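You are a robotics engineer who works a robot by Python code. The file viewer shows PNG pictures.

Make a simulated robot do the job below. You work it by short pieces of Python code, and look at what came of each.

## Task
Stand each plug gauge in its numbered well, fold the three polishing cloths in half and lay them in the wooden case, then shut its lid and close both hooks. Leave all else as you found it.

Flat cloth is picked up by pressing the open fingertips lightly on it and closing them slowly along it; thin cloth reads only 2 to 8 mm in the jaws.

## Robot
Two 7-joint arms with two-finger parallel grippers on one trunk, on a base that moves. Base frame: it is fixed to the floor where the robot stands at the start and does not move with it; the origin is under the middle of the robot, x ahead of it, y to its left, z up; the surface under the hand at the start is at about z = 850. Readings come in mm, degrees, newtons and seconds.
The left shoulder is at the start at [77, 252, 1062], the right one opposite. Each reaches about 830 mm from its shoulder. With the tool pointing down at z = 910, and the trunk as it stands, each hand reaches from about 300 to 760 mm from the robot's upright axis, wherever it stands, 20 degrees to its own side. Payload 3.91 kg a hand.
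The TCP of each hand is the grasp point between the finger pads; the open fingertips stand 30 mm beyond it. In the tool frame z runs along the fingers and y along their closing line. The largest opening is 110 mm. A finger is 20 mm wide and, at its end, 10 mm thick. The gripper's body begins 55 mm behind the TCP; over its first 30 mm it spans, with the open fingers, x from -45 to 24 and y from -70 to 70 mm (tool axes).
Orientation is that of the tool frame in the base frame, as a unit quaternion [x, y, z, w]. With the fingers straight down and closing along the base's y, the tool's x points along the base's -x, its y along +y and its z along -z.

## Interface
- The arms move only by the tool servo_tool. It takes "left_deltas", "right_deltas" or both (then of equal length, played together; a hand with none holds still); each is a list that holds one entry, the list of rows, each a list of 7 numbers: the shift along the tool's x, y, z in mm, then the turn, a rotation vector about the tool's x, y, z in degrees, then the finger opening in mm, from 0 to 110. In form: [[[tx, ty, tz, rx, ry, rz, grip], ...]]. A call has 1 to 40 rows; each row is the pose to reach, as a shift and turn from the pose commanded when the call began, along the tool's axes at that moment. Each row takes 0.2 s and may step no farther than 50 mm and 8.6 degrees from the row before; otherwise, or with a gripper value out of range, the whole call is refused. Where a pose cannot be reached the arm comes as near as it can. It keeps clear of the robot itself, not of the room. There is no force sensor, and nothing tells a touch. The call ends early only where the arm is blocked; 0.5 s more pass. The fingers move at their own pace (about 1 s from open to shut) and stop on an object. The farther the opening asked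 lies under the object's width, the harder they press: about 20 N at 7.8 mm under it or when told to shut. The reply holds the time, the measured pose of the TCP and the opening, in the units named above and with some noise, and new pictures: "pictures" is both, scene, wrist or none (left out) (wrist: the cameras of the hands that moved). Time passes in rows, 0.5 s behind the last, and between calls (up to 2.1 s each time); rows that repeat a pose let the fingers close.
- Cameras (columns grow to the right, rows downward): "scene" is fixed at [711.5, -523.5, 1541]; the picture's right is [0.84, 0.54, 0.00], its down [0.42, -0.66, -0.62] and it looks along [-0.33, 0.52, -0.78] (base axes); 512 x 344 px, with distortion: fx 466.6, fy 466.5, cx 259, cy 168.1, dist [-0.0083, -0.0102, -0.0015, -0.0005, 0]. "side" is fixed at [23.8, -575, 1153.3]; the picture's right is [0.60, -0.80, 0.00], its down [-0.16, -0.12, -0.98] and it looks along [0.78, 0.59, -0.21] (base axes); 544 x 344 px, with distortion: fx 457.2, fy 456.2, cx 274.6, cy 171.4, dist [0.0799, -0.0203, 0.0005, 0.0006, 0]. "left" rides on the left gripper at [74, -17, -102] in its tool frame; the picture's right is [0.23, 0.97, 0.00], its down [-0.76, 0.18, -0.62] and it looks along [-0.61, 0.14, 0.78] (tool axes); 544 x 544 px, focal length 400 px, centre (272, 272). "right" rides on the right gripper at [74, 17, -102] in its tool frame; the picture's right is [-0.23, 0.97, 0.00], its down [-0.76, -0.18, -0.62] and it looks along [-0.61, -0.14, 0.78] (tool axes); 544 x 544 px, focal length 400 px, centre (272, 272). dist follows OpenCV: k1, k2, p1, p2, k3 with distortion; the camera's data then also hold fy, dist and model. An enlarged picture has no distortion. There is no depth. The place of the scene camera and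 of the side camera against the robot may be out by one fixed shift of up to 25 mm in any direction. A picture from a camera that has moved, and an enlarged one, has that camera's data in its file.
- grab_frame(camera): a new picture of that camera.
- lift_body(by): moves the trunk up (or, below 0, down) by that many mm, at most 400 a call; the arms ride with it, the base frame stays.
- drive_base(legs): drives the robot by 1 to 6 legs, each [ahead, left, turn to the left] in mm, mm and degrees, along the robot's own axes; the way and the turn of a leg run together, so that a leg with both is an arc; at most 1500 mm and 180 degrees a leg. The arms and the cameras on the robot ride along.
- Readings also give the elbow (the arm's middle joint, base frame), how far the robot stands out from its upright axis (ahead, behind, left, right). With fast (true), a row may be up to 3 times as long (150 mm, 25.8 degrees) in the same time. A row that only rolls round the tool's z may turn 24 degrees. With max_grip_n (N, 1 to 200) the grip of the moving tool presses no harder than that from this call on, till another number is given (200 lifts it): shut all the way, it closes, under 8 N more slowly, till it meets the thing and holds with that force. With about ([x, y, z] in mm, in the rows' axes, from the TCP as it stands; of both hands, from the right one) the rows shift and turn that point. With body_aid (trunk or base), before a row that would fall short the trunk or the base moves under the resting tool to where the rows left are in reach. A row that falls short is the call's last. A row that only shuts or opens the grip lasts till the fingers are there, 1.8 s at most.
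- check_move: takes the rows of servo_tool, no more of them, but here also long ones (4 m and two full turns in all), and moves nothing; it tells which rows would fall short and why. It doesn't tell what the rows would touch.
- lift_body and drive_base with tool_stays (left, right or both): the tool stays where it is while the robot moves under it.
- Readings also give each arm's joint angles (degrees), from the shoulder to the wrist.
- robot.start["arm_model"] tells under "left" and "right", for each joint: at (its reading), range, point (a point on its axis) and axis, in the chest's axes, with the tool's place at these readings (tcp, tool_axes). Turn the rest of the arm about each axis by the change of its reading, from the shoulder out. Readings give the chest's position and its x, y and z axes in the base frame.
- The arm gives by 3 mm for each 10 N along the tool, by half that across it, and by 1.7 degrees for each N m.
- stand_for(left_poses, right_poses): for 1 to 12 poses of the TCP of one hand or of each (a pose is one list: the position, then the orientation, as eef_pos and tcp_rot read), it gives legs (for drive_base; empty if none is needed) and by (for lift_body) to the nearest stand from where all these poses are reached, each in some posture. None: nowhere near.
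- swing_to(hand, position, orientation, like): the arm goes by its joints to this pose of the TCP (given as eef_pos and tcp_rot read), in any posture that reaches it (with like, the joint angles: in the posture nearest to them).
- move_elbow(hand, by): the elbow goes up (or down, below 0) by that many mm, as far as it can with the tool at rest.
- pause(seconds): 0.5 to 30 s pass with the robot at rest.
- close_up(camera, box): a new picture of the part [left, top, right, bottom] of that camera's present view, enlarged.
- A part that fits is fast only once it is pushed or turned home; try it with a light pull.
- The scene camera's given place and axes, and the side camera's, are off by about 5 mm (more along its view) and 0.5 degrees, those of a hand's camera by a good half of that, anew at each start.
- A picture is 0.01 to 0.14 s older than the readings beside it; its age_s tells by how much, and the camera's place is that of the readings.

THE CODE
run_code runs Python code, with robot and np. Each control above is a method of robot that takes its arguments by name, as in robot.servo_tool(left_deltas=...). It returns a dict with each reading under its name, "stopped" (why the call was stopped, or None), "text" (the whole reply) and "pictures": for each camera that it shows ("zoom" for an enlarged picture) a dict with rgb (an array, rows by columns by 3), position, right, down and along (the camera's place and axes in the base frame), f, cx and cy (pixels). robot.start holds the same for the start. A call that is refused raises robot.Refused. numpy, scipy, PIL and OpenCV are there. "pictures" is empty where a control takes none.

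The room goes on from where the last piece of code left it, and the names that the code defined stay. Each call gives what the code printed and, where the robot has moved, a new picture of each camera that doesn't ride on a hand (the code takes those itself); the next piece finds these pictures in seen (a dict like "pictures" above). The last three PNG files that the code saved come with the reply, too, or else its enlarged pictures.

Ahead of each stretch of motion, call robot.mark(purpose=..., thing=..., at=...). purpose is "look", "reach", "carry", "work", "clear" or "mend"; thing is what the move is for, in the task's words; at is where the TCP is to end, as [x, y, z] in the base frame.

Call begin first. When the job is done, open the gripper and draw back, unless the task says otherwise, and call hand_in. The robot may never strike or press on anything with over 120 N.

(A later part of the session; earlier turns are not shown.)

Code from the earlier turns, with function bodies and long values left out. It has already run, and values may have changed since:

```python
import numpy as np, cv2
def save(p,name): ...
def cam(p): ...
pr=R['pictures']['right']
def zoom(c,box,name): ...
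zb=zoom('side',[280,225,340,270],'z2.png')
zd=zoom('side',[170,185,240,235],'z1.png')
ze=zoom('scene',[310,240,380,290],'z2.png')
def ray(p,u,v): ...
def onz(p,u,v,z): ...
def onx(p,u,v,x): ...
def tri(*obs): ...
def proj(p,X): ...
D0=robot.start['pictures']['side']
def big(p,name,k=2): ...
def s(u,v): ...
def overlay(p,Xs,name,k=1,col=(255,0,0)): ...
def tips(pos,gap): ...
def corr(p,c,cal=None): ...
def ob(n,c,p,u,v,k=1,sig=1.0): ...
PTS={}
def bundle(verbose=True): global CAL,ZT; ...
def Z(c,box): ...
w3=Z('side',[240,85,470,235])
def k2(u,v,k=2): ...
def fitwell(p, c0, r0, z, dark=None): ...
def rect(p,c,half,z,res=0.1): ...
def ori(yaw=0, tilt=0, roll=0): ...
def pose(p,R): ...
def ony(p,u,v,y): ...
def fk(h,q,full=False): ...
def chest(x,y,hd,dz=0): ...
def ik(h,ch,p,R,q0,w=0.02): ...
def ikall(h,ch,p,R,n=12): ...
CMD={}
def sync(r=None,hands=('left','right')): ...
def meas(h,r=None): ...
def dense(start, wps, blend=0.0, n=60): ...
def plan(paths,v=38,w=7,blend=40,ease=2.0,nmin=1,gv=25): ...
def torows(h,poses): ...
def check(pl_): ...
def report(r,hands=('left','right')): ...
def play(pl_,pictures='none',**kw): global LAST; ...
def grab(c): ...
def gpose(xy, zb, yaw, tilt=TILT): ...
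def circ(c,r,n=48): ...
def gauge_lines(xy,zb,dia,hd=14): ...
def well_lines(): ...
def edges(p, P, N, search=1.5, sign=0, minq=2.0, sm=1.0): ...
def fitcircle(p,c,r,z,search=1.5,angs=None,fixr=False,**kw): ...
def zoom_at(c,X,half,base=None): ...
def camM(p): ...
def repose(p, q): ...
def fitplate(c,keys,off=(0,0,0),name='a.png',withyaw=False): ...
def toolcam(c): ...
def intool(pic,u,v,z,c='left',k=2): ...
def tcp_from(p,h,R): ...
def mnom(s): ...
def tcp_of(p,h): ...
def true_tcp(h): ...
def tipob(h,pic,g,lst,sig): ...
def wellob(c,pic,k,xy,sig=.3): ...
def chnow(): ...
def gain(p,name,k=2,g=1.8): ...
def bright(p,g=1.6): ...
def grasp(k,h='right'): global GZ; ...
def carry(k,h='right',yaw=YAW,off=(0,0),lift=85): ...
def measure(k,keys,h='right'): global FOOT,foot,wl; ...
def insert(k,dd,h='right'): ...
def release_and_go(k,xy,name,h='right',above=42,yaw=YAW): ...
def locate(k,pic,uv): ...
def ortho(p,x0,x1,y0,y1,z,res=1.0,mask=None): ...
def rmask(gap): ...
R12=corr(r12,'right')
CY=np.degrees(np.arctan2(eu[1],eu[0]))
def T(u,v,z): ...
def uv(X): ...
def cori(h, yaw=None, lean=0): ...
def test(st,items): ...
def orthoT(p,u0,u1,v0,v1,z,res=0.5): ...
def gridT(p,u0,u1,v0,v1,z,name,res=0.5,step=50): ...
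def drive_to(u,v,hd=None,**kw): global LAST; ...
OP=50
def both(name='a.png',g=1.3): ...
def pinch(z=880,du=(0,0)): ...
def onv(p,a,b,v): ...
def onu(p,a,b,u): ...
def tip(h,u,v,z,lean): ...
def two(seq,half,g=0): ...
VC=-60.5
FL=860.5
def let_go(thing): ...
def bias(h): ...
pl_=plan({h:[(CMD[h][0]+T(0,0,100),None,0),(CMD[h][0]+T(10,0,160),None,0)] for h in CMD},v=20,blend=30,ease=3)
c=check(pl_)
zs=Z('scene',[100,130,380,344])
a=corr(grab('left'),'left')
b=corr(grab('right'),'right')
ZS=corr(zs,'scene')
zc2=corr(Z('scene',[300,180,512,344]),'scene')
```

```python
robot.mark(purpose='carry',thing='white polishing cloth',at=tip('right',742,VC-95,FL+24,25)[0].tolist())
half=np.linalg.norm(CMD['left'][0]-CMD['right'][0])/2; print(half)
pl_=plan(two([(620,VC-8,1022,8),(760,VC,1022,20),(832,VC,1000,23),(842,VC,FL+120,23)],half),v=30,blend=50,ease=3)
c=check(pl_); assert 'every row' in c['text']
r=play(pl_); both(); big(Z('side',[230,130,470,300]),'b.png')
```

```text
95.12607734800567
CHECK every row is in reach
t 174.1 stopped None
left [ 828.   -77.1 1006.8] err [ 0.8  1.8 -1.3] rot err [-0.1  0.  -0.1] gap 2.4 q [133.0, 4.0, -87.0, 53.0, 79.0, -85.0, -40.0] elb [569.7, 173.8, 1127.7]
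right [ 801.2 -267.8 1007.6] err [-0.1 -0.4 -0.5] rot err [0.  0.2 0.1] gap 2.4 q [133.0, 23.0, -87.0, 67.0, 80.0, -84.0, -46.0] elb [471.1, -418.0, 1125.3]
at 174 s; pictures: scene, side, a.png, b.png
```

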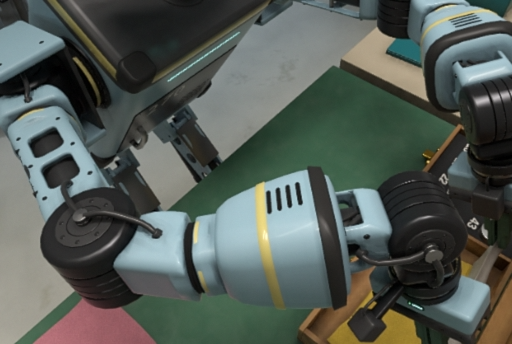

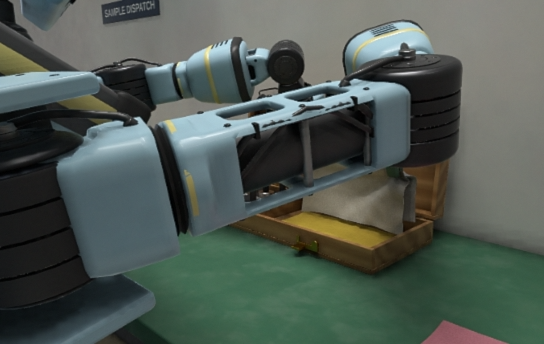

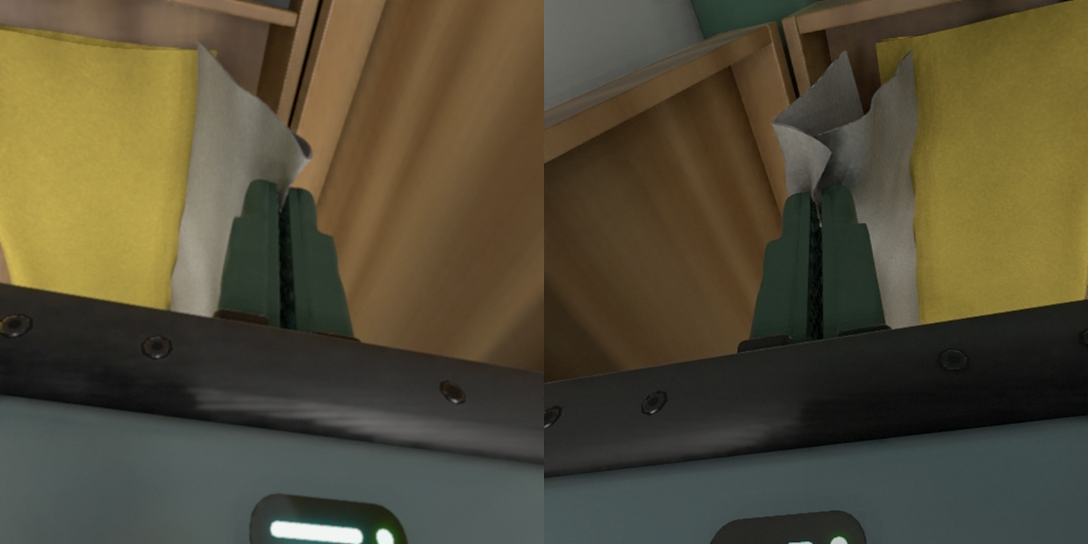

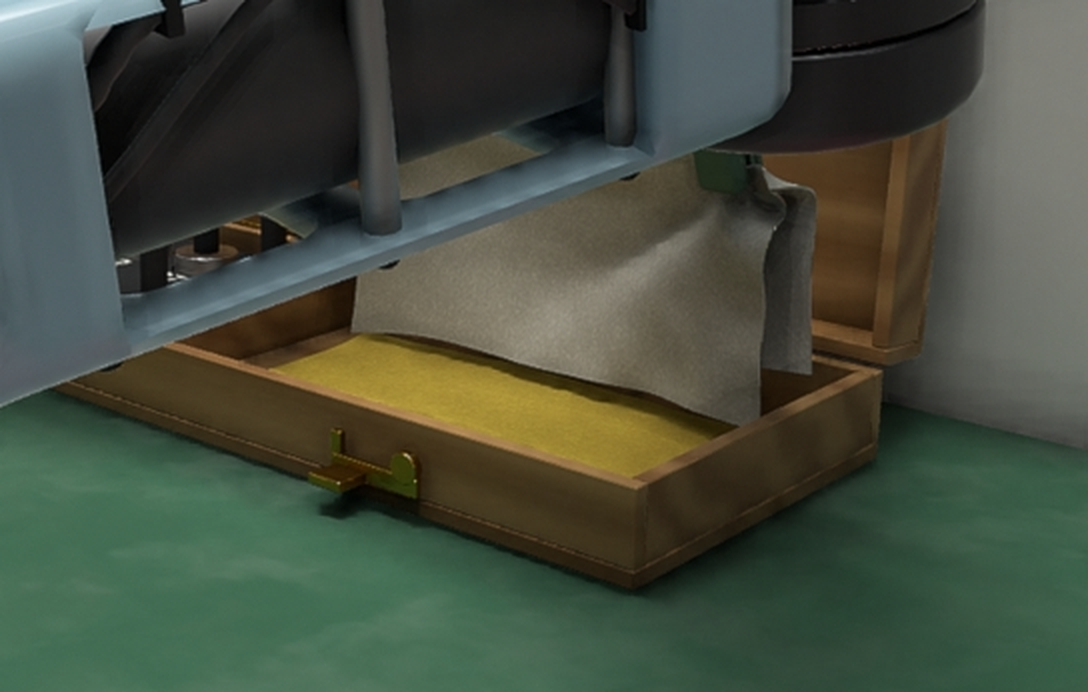

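```python
pl_=plan(two([(838,VC,FL+106,23),(813,VC,FL+92,24),(743,VC,FL+23,25)],half),v=14,blend=12,ease=2)
c=check(pl_); assert 'every row' in c['text']
r=play(pl_); both(); big(Z('scene',[300,180,512,344]),'c.png')
```

```text
CHECK every row is in reach
t 178.5 stopped None
left [727.1 -65.7 910.3] err [-1.1 -0.4 -0.4] rot err [-0.1  0.  -0.2] gap 2.4 q [127.0, 17.0, -92.0, 91.0, 70.0, -82.0, -14.0] elb [576.8, 248.1, 1085.1]
right [ 701.8 -253.4  912. ] err [-0.5  0.3  1.3] rot err [ 0.3 -0.   0. ] gap 2.4 q [126.0, 37.0, -91.0, 102.0, 70.0, -80.0, -23.0] elb [433.0, -487.3, 1077.8]
at 179 s; pictures: scene, side, a.png, c.png
```

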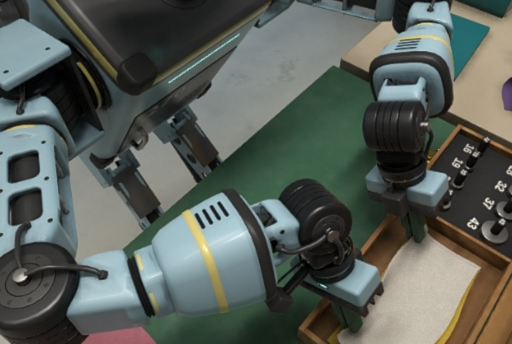

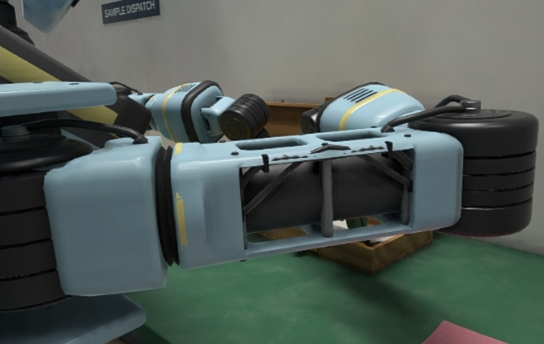

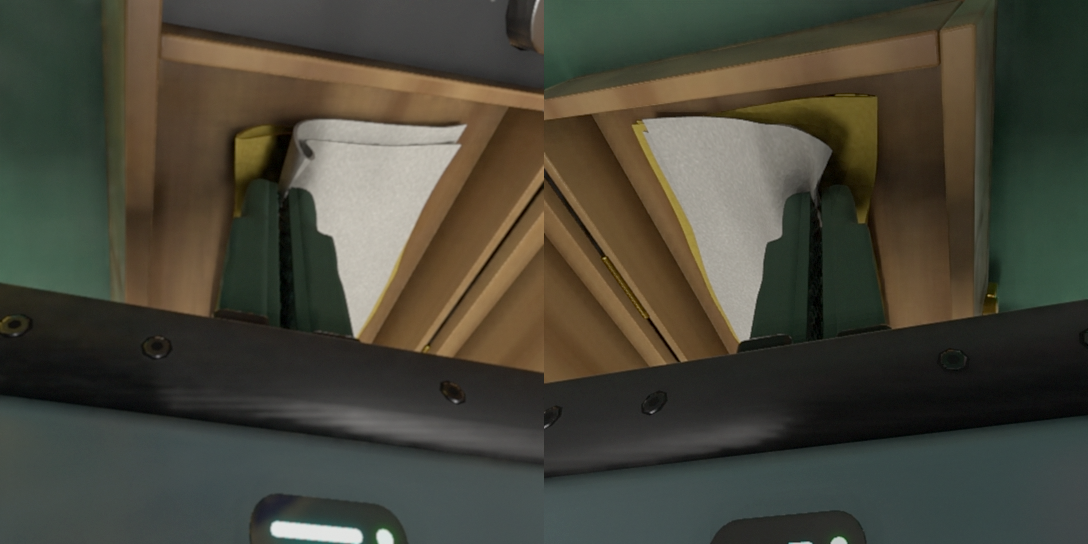

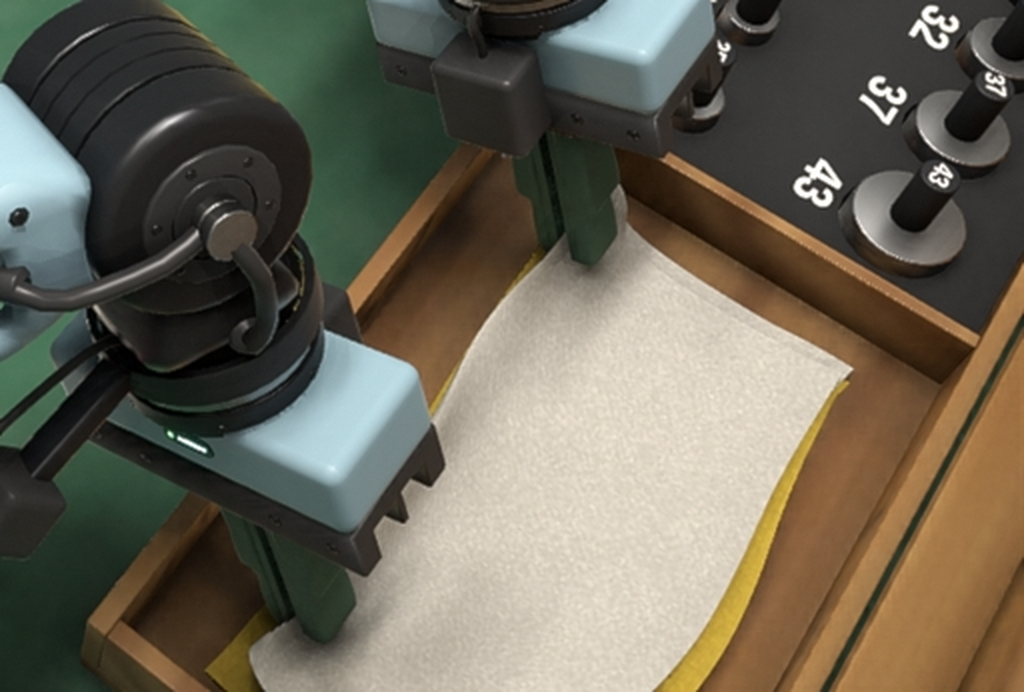

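```python
r=let_go('white polishing cloth'); both(); big(Z('scene',[300,180,512,344]),'c.png')
gridT(corr(pr,'right'),380,700,-640,-300,852.4,'b.png',.4,25)
```

```text
t 180.4 stopped None
left [705.1 -61.4 959.4] err [-0.1  0.7 -1.1] rot err [-0.2  0.  -0.1] gap 25.9 q [132.0, 18.0, -90.0, 95.0, 75.0, -87.0, -12.0] elb [571.5, 255.6, 1116.3]
right [ 677.  -248.2  961.6] err [-2.3  2.4  1.1] rot err [-0.1 -0.2 -0.1] gap 25.8 q [131.0, 38.0, -89.0, 107.0, 75.0, -85.0, -21.0] elb [426.5, -493.6, 1105.1]
at 180 s; pictures: scene, side, a.png, c.png, b.png
```

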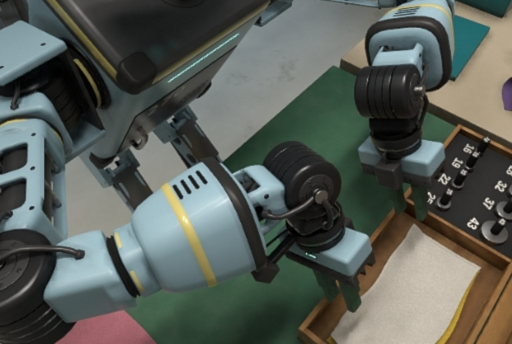

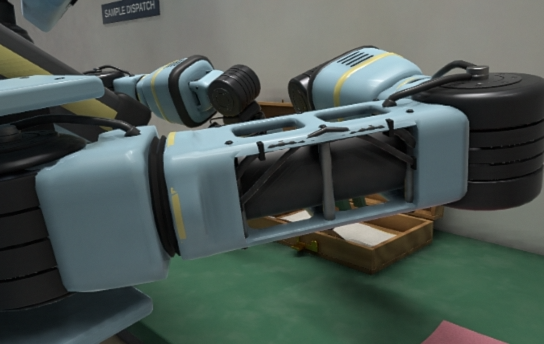

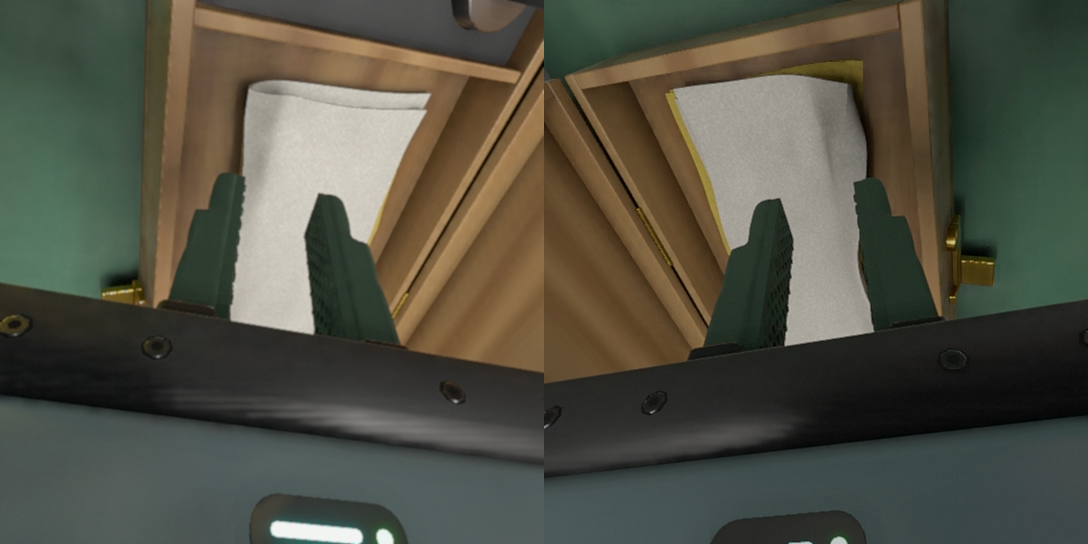

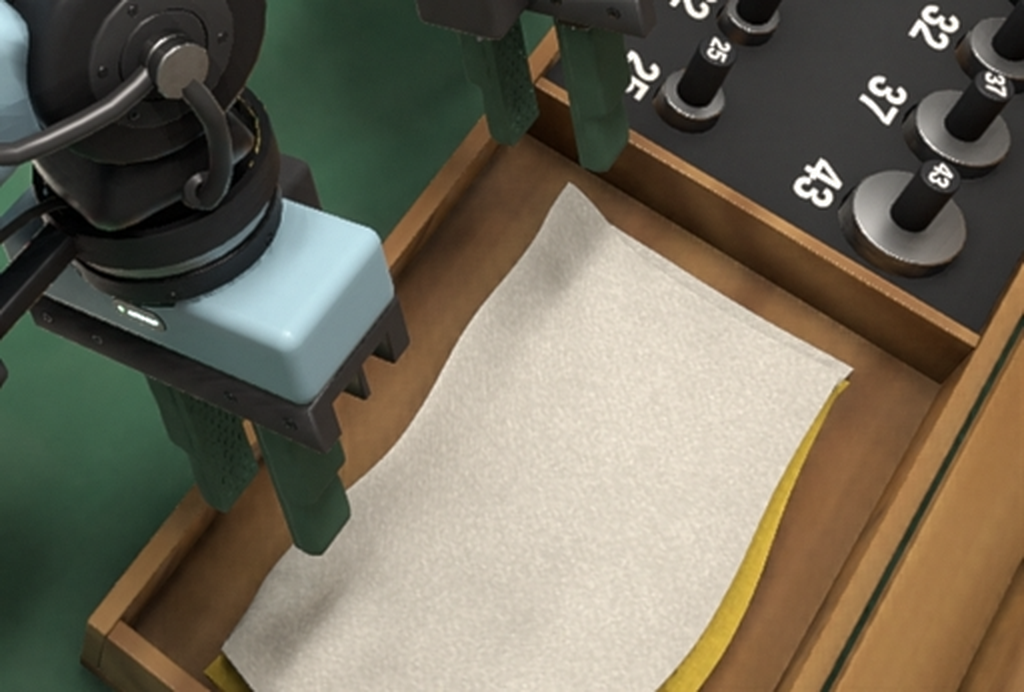

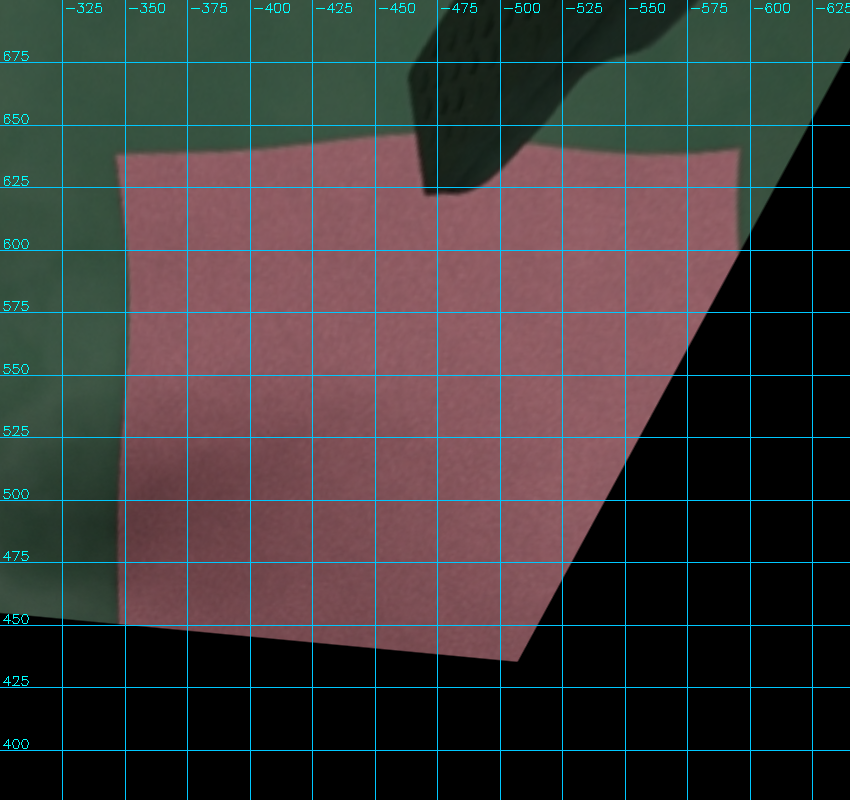

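```python
test((135,-200,-15),[('P',514.5,-474,880,0),('Pup',525,-474,1045,0)])
robot.mark(purpose='reach',thing='pink polishing cloth',at=T(514.5,-569,880).tolist())
r=drive_to(135,-200,CY-15)
tgt={'left':(514.5,-379),'right':(514.5,-569)}
pl_=plan({h:[(T(u+8,v,940),cori(h),OP),(T(u,v,896),cori(h),OP)] for h,(u,v) in tgt.items()},v=36,blend=30)
c=check(pl_); assert 'every row' in c['text'] and not r['stopped']
r=play(pl_); bl,br=bias('left'),bias('right'); print(bl,br)
a,b=both()
```

```text
stand (135, -200, -15)
   P left [127.   2. -93.  97.  94. -87.  20.] 0.0 [ 591.  -80. 1086.]
   P right [126.  56. -93. 117.  92. -89. -44.] 0.0 [ 279. -769. 1074.]
   Pup left [145.   2. -85.  87. 112. -96.  13.] 0.0 [ 566.  -76. 1192.]
   Pup right [ 147.   51.  -91.  107.  110. -103.  -47.] 0.0 [ 287. -750. 1158.]
stopped None [104.1, -217.0, -22.3] [ 132.7 -200.8] [array([ 695.9, -318.9,  960.3]), array([ 648.8, -501.4,  960.3])]
CHECK every row is in reach
t 185.7 stopped None
left [ 458.  -444.6  895.6] err [-0.   1.  -0.4] rot err [-0.  0. -0.] gap 49.9 q [124.0, 2.0, -87.0, 98.0, 92.0, -92.0, 20.0] elb [574.5, -160.4, 1071.9]
right [ 432.  -632.5  895.5] err [-0.1  1.3 -0.5] rot err [-0.1  0.1 -0.2] gap 49.7 q [126.0, 56.0, -90.0, 118.0, 93.0, -92.0, -43.0] elb [172.6, -804.4, 1075.5]
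[-0.   1.   0.7] [-0.7  1.2 -0.1]
at 186 s; pictures: scene, side, a.png
```

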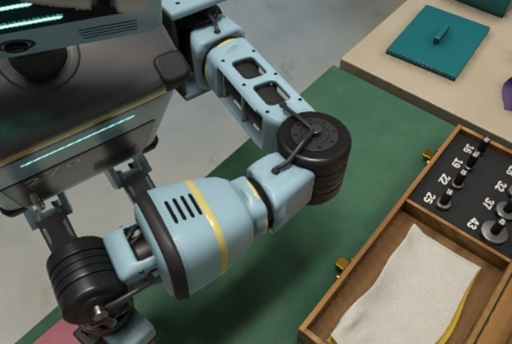

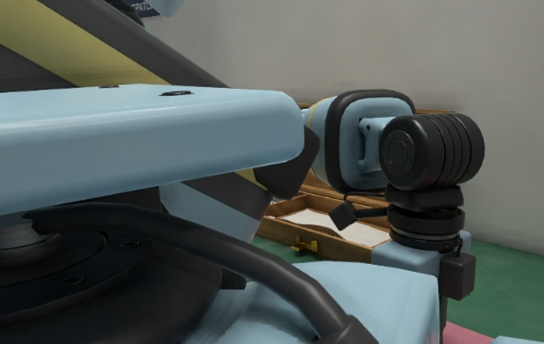

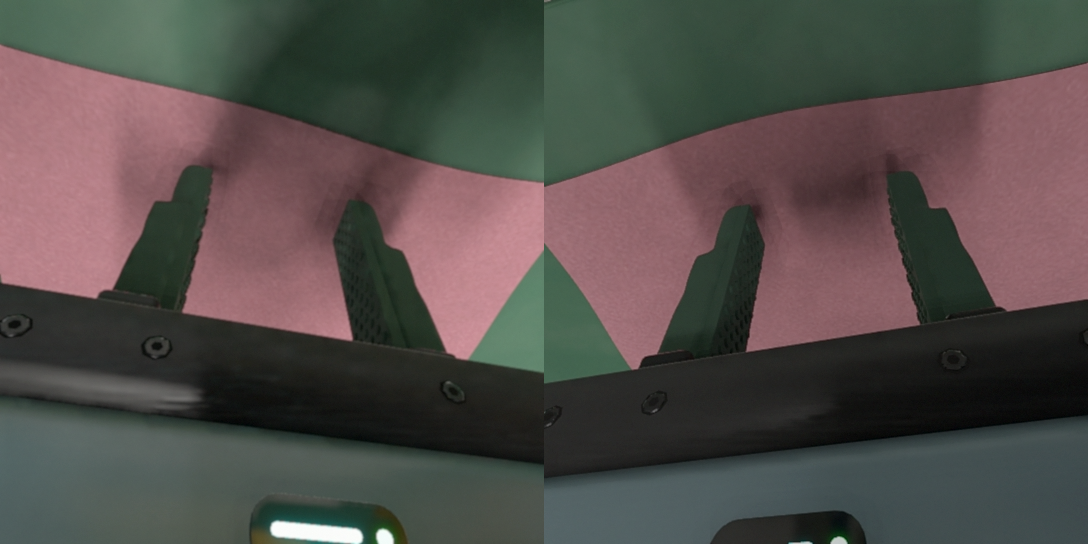

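```python
r=pinch(880,(0.2,0.6)); both('b.png')
assert 1<r['left_finger_gap']<9 and 1<r['right_finger_gap']<9
robot.mark(purpose='work',thing='pink polishing cloth',at=T(515,-569,1003).tolist())
pl_=plan({h:[(CMD[h][0]+T(0,0,123),None,0)] for h in CMD},v=20,blend=30,ease=3)
c=check(pl_); assert 'every row' in c['text']
r=play(pl_); both()
```

```text
t 193.9 stopped None
left [ 459.  -445.6  882.5] err [0.8 0.  2.5] rot err [-0.3 -0.1 -0. ] gap 2.6 q [122.0, 2.0, -88.0, 98.0, 90.0, -91.0, 20.0] elb [572.8, -159.6, 1062.1]
right [ 431.3 -633.8  881.1] err [-1.4  0.1  1.1] rot err [ 0.   0.2 -0.2] gap 7.6 q [124.0, 57.0, -91.0, 118.0, 92.0, -90.0, -43.0] elb [173.2, -800.3, 1067.5]
CHECK every row is in reach
t 196.2 stopped None
left [ 457.9 -444.4 1002.7] err [-0.3  1.2 -0.3] rot err [-0.3  0.  -0. ] gap 2.5 q [133.0, 1.0, -78.0, 93.0, 101.0, -101.0, 19.0] elb [562.1, -162.3, 1131.5]
right [ 431.1 -632.7 1003.2] err [-1.6  1.2  0.2] rot err [ 0.2  0.3 -0.1] gap 2.3 q [136.0, 54.0, -84.0, 113.0, 105.0, -103.0, -44.0] elb [182.6, -793.5, 1119.2]
at 196 s; pictures: scene, side, b.png, a.png
```

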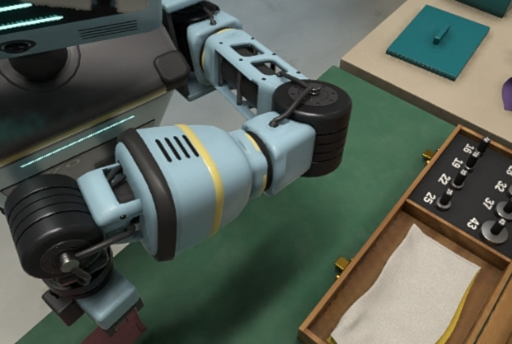

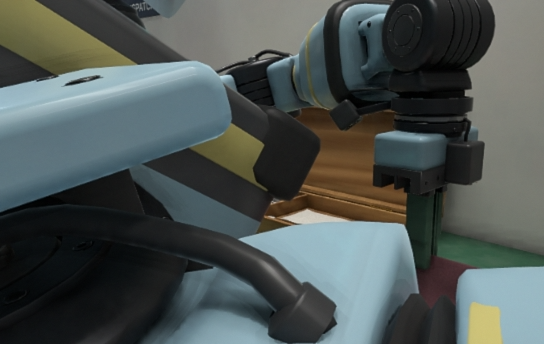

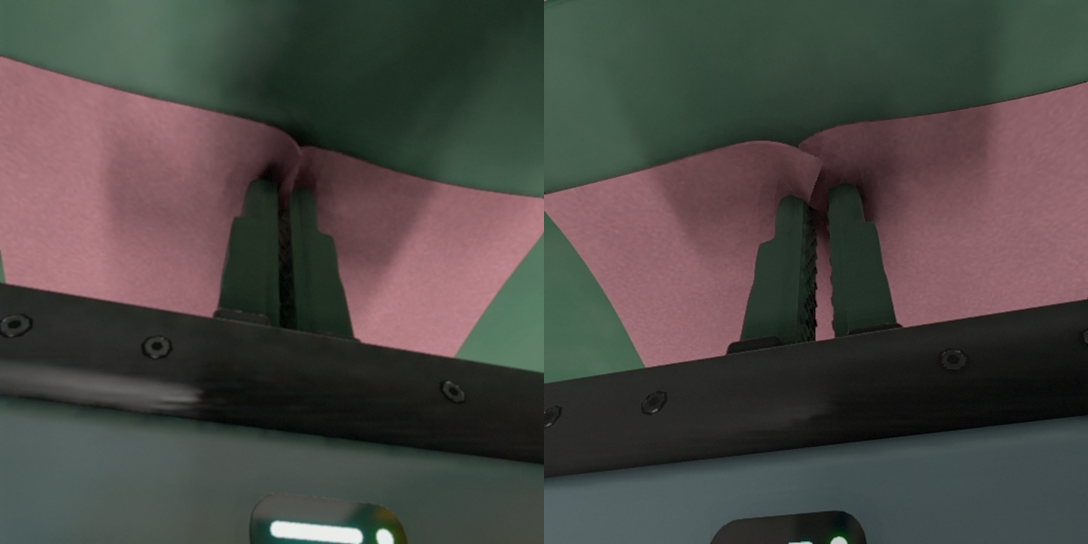

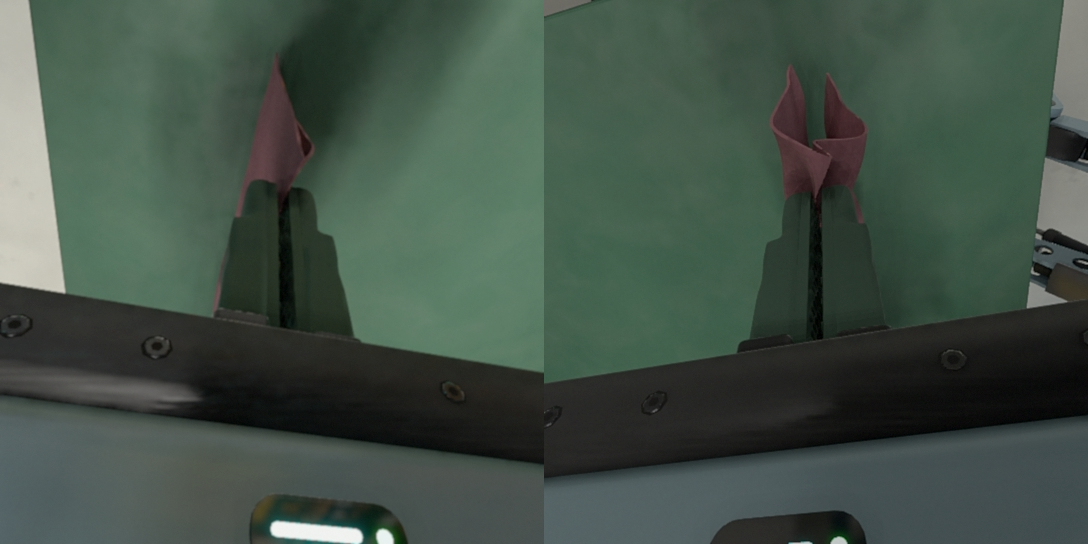

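```python
W3=corr(w3,'side')
for u0 in (915,922,930):
    print(u0,'tab R top',onu(W3,*k2(528,59),u0),'tab R bottom',onu(W3,*k2(528,95),u0),'pins',onu(W3,*k2(217,66),u0),onu(W3,*k2(725,87),u0))
SD=corr(D0,'side'); print('tab L by D0',onu(SD,*k2(650,196),922))
big(zb,'a.png'); big(zd,'b.png'); big(ze,'c.png')
for t in (30,40,50):
    R=ori(CY,t); p=T(922,48,1105)-20*R.apply([0,0,1]); print(t,ik('left',chest(*T(180,-60,0)[:2],CY),p,R,np.array([133,20,-80,70,90,-90,40.])))
for t in (45,55):
    R=ori(CY,t); p=T(672,48,912)-20*R.apply([0,0,1]); print(t,ik('left',chest(*T(180,-60,0)[:2],CY),p,R,np.array([133,20,-80,70,90,-90,40.])))
```

```text
915 tab R top [ 915.     0.2 1110. ] tab R bottom [ 915.    -0.3 1093.6] pins [ 915.   197.6 1101.1] [ 915.  -101.8 1100.9]
922 tab R top [ 922.     5.2 1109.6] tab R bottom [ 922.     4.7 1093.1] pins [ 922.   204.3 1100.6] [ 922.   -97.7 1100.5]
930 tab R top [ 930.    10.9 1109.1] tab R bottom [ 930.    10.4 1092.5] pins [ 930.   212.  1100.1] [ 930.   -93.  1099.9]
tab L by D0 [ 922.    74.2 1107.7]
30 (array([142. ,   6.2, -83.9,  41.2,  79.5, -85.6,  34.8]), np.float64(0.014047239320153037), array([ 592.2,  118.7, 1177.8]))
40 (array([139.7,  14. , -82.6,  59.4,  70.2, -80.4,  45.7]), np.float64(0.002865484526390715), array([ 598.8,  163.6, 1164.5]))
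50 (array([137. ,  19. , -82. ,  71.9,  59.3, -76.2,  54.3]), np.float64(0.004193801714834154), array([ 601.5,  192. , 1148.7]))
45 (array([127.3,  34.3, -95.3, 134.7,  47. , -93.8, 100.5]), np.float64(0.03034297720890568), array([ 591.3,  276.7, 1084.9]))
55 (array([125.7,  33.2, -99.9, 138.5,  33. , -98. , 105. ]), np.float64(0.045683852017735685), array([ 594.1,  270.9, 1074.5]))
at 196 s; pictures: a.png, b.png, c.png
```

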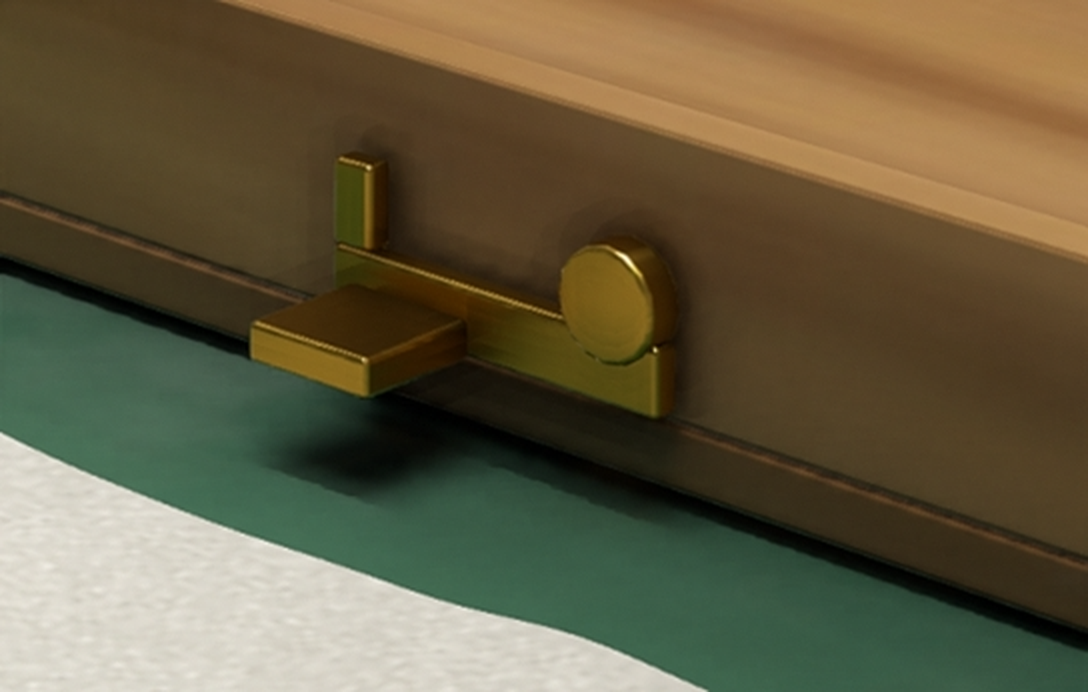

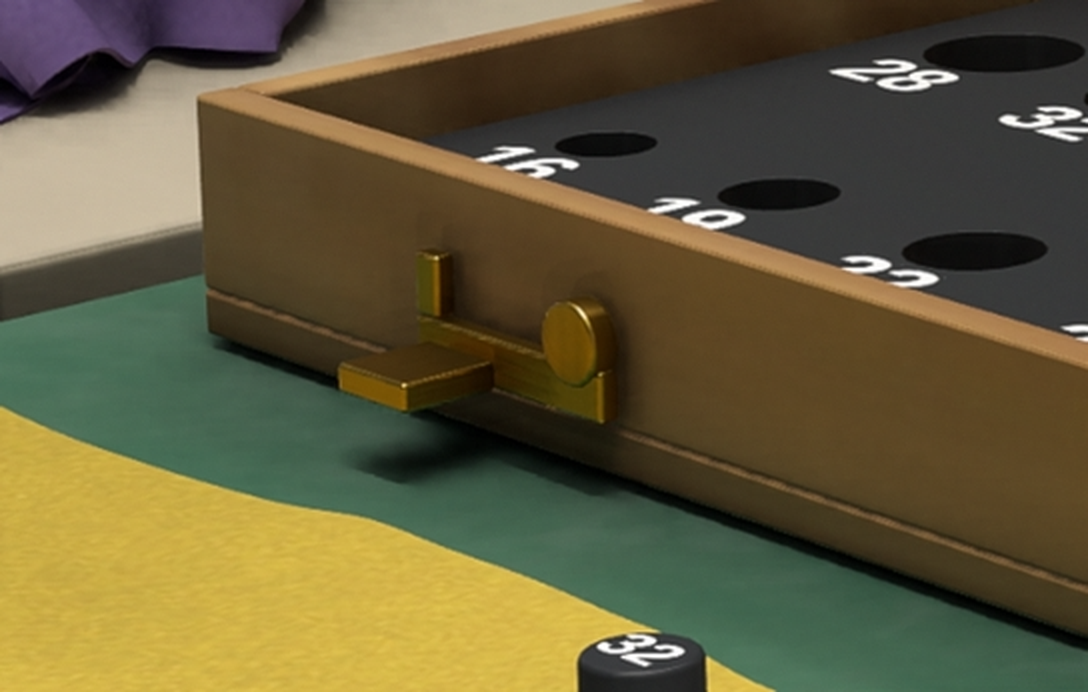

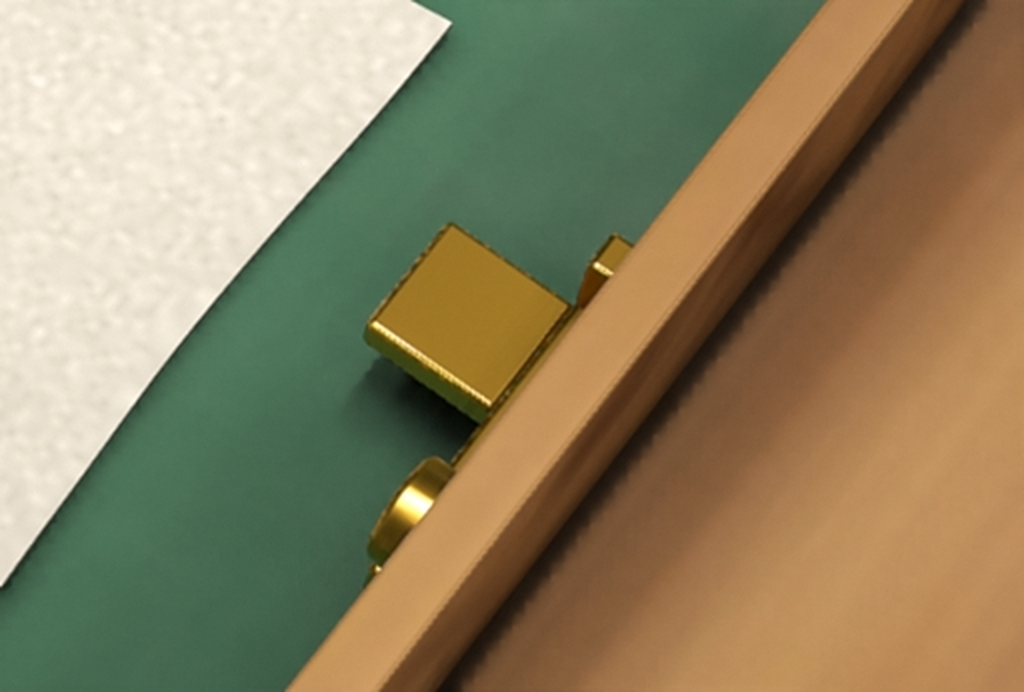

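```python
robot.mark(purpose='carry',thing='pink polishing cloth',at=tip('right',745,VC-95,FL+30,25)[0].tolist())
r=drive_to(170,-60); assert not r['stopped']
print(np.linalg.norm(CMD['left'][0]-CMD['right'][0])/2, r['left_finger_gap'], r['right_finger_gap'])
half=np.linalg.norm(CMD['left'][0]-CMD['right'][0])/2
both(); big(Z('scene',[100,130,400,344]),'b.png')
```

```text
stopped None [162.9, -79.4, -7.2] [172.2 -56.5] [array([ 580.4, -129.8, 1003.8]), array([ 629.2, -314.6, 1003.8])]
95.56337488470143 2.5 2.3
at 199 s; pictures: scene, side, a.png, b.png
```

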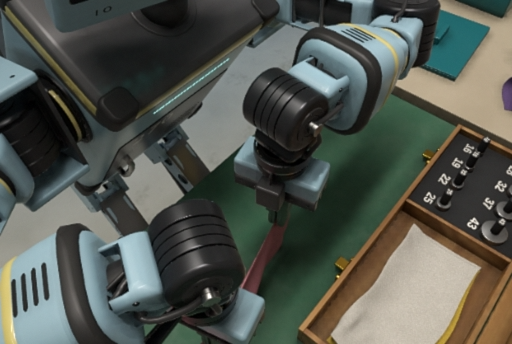

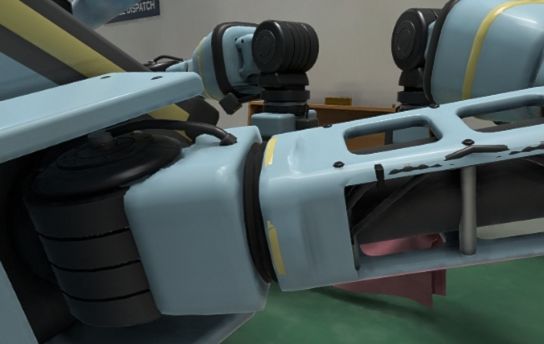

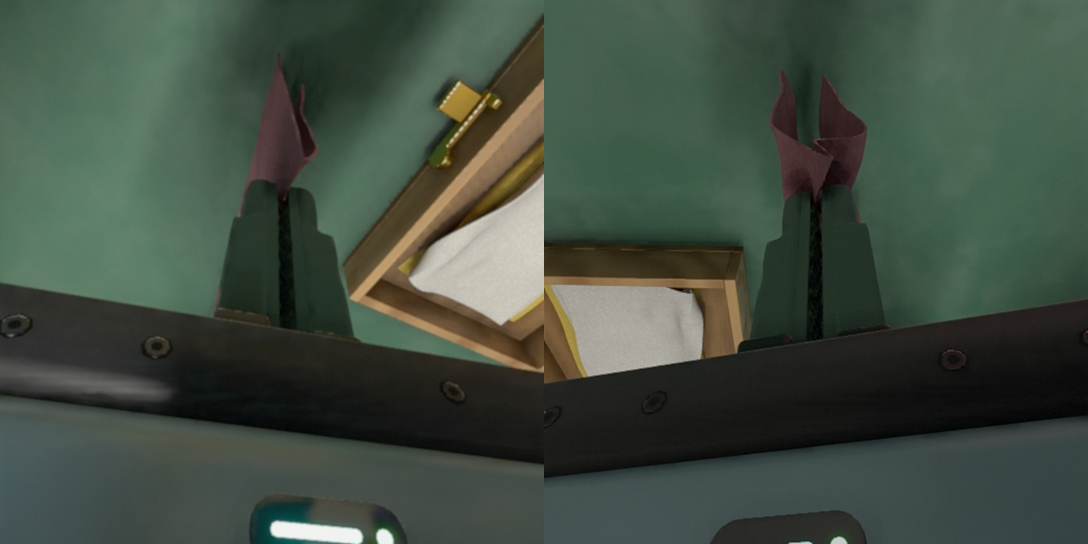

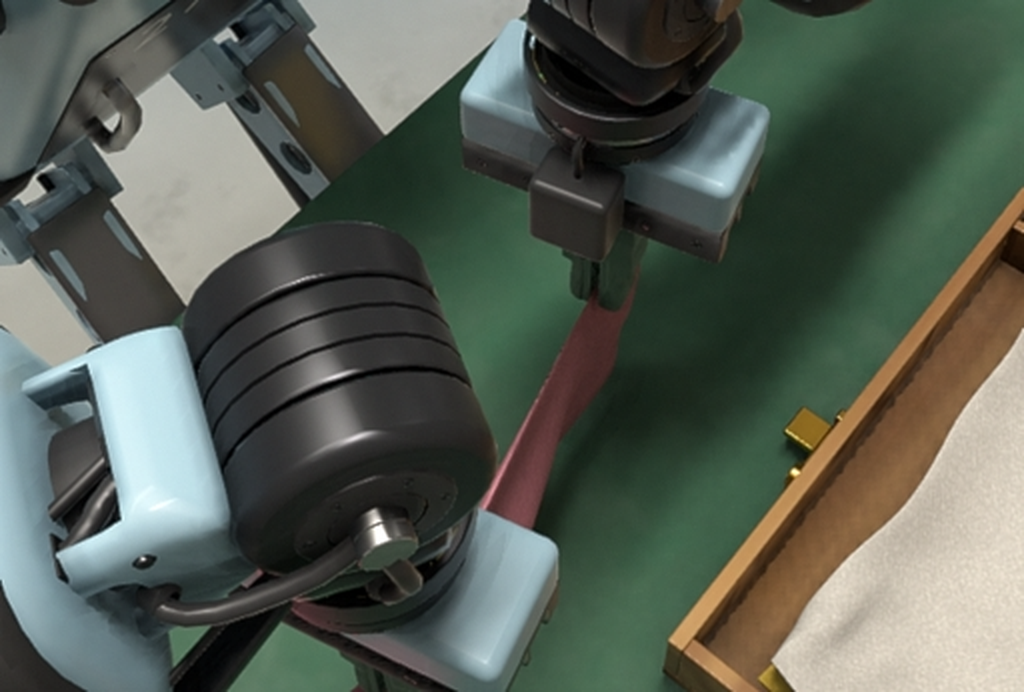

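```python
half=95.1
pl_=plan(two([(622,VC-45,1022,6),(700,VC,1024,15),(780,VC,1022,20),(834,VC,1003,23),(843,VC,FL+124,23)],half),v=30,blend=40,ease=3)
c=check(pl_); assert 'every row' in c['text']
r=play(pl_); both(); big(Z('side',[230,130,470,300]),'b.png')
```

```text
CHECK every row is in reach
t 203.7 stopped None
left [ 830.1  -78.9 1012.4] err [1.9 0.1 0.3] rot err [-0.1  0.  -0.1] gap 2.5 q [134.0, 18.0, -87.0, 72.0, 80.0, -86.0, -36.0] elb [591.0, 183.1, 1129.9]
right [ 803.9 -267.2 1011.9] err [ 1.6  0.3 -0.2] rot err [-0.   0.3 -0.2] gap 2.3 q [136.0, 19.0, -90.0, 74.0, 82.0, -85.0, -34.0] elb [505.6, -461.8, 1138.4]
at 204 s; pictures: scene, side, a.png, b.png
```

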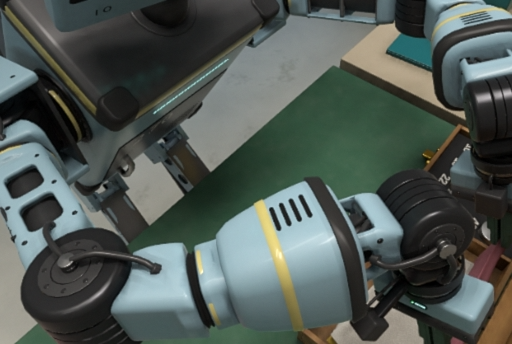

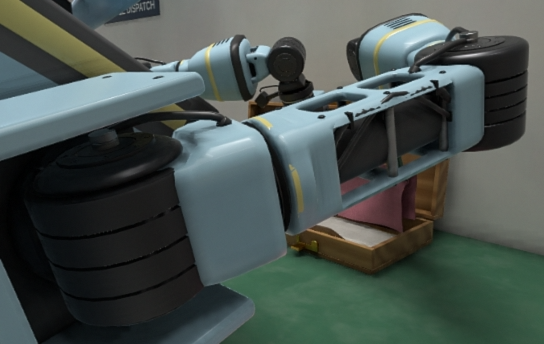

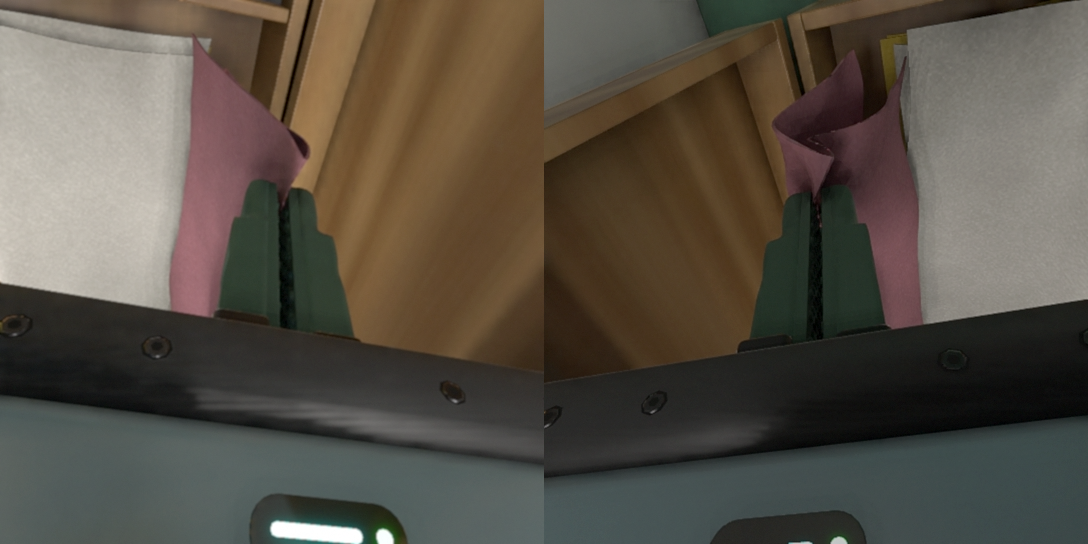

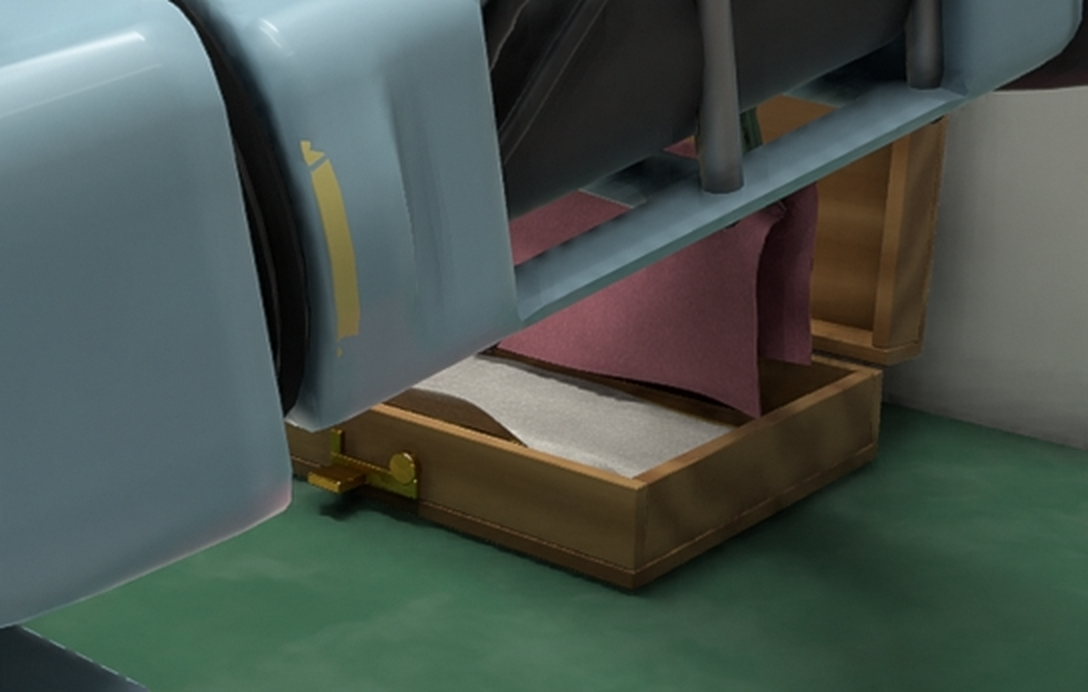

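```python
zs=corr(Z('side',[230,130,470,300]),'side')
print([onu(zs,*k2(*q),728) for q in ((415,389),(460,397),(500,421),(527,444))])
print('pink near R corner',tri((zs,*k2(760,418)),(corr(grab('right'),'right'),363,56)), 'far R',tri((zs,*k2(811,366)),(corr(grab('right'),'right'),309,49)))
```

```text
[array([728. , -67.5, 889.1]), array([728. , -92.9, 891.3]), array([ 728. , -114.8,  885.6]), array([ 728. , -129.2,  878.9])]
pink near R corner (array([ 799.3, -291.6,  876.5]), [0.4, 0.4]) far R (array([ 817.2, -306.4,  898.8]), [0.8, 0.8])
at 204 s; pictures: 391_zoom.png
```

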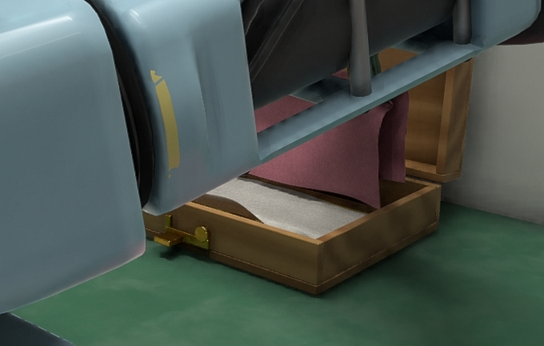

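```python
pl_=plan(two([(841,VC,FL+110,23),(818,VC,FL+96,24),(749,VC,FL+30,25)],half),v=14,blend=12,ease=2)
c=check(pl_); assert 'every row' in c['text']
r=play(pl_); both(); big(Z('scene',[300,180,512,344]),'c.png')
```

```text
CHECK every row is in reach
t 207.9 stopped None
left [734.  -65.9 917.8] err [-0.2  0.2  0.1] rot err [ 0.   0.  -0.1] gap 2.5 q [127.0, 28.0, -91.0, 104.0, 70.0, -84.0, -14.0] elb [588.4, 246.4, 1087.2]
right [ 709.1 -253.9  919.3] err [0.9 0.6 1.6] rot err [ 0.2  0.2 -0.2] gap 2.3 q [130.0, 29.0, -94.0, 104.0, 72.0, -82.0, -12.0] elb [480.9, -516.7, 1100.4]
at 208 s; pictures: scene, side, a.png, c.png
```

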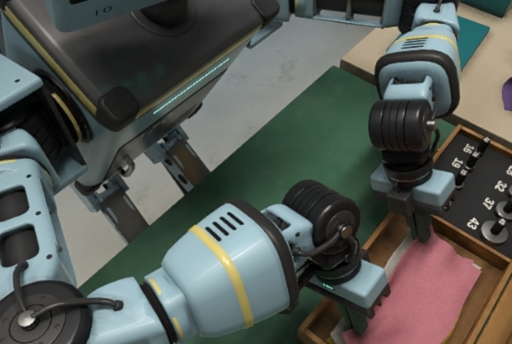

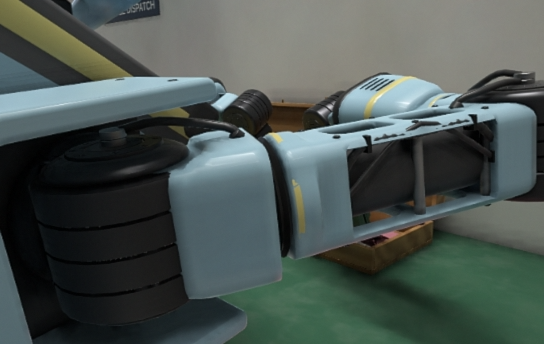

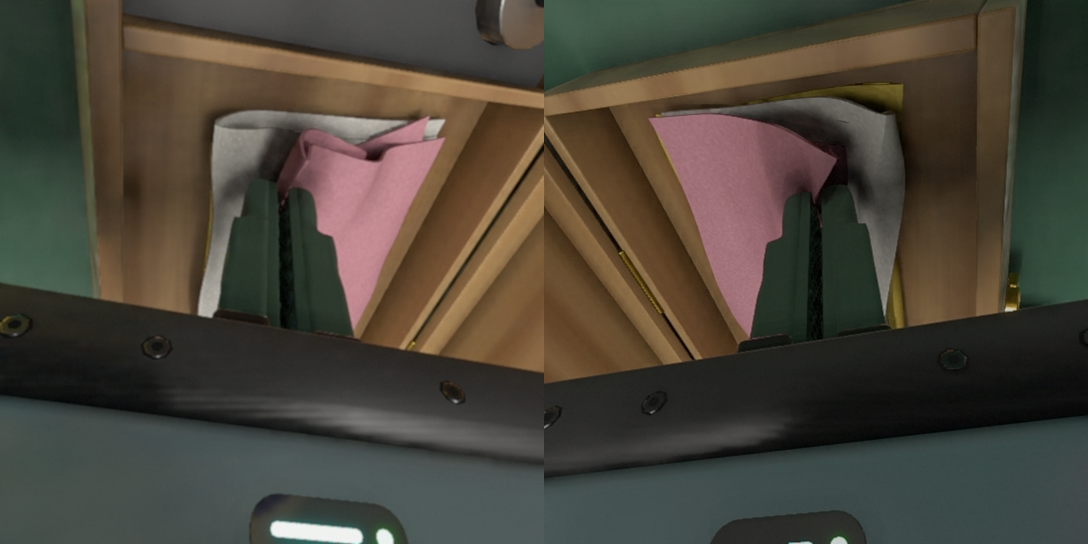

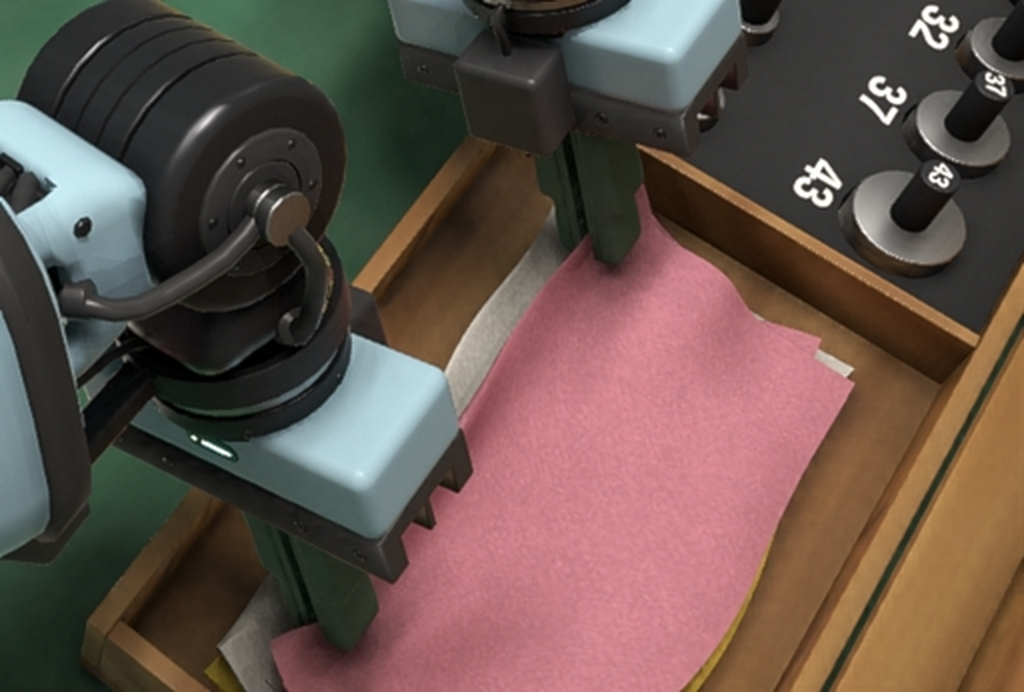

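```python
pl_=plan(two([(738,VC,FL+29,25)],half),v=5,blend=0,ease=1)
r=play(pl_); both(); big(Z('scene',[300,180,512,344]),'c.png')
```

```text
t 209.1 stopped None
left [723.3 -62.6 917.5] err [0.  2.  0.8] rot err [ 0.   0.  -0.1] gap 2.5 q [127.0, 29.0, -91.0, 106.0, 70.0, -85.0, -12.0] elb [588.5, 248.8, 1087.0]
right [ 698.8 -253.4  915.2] err [ 1.5 -0.4 -1.5] rot err [ 0.3  0.1 -0.2] gap 2.3 q [131.0, 30.0, -96.0, 107.0, 72.0, -81.0, -10.0] elb [482.9, -520.7, 1102.3]
at 209 s; pictures: scene, side, a.png, c.png
```

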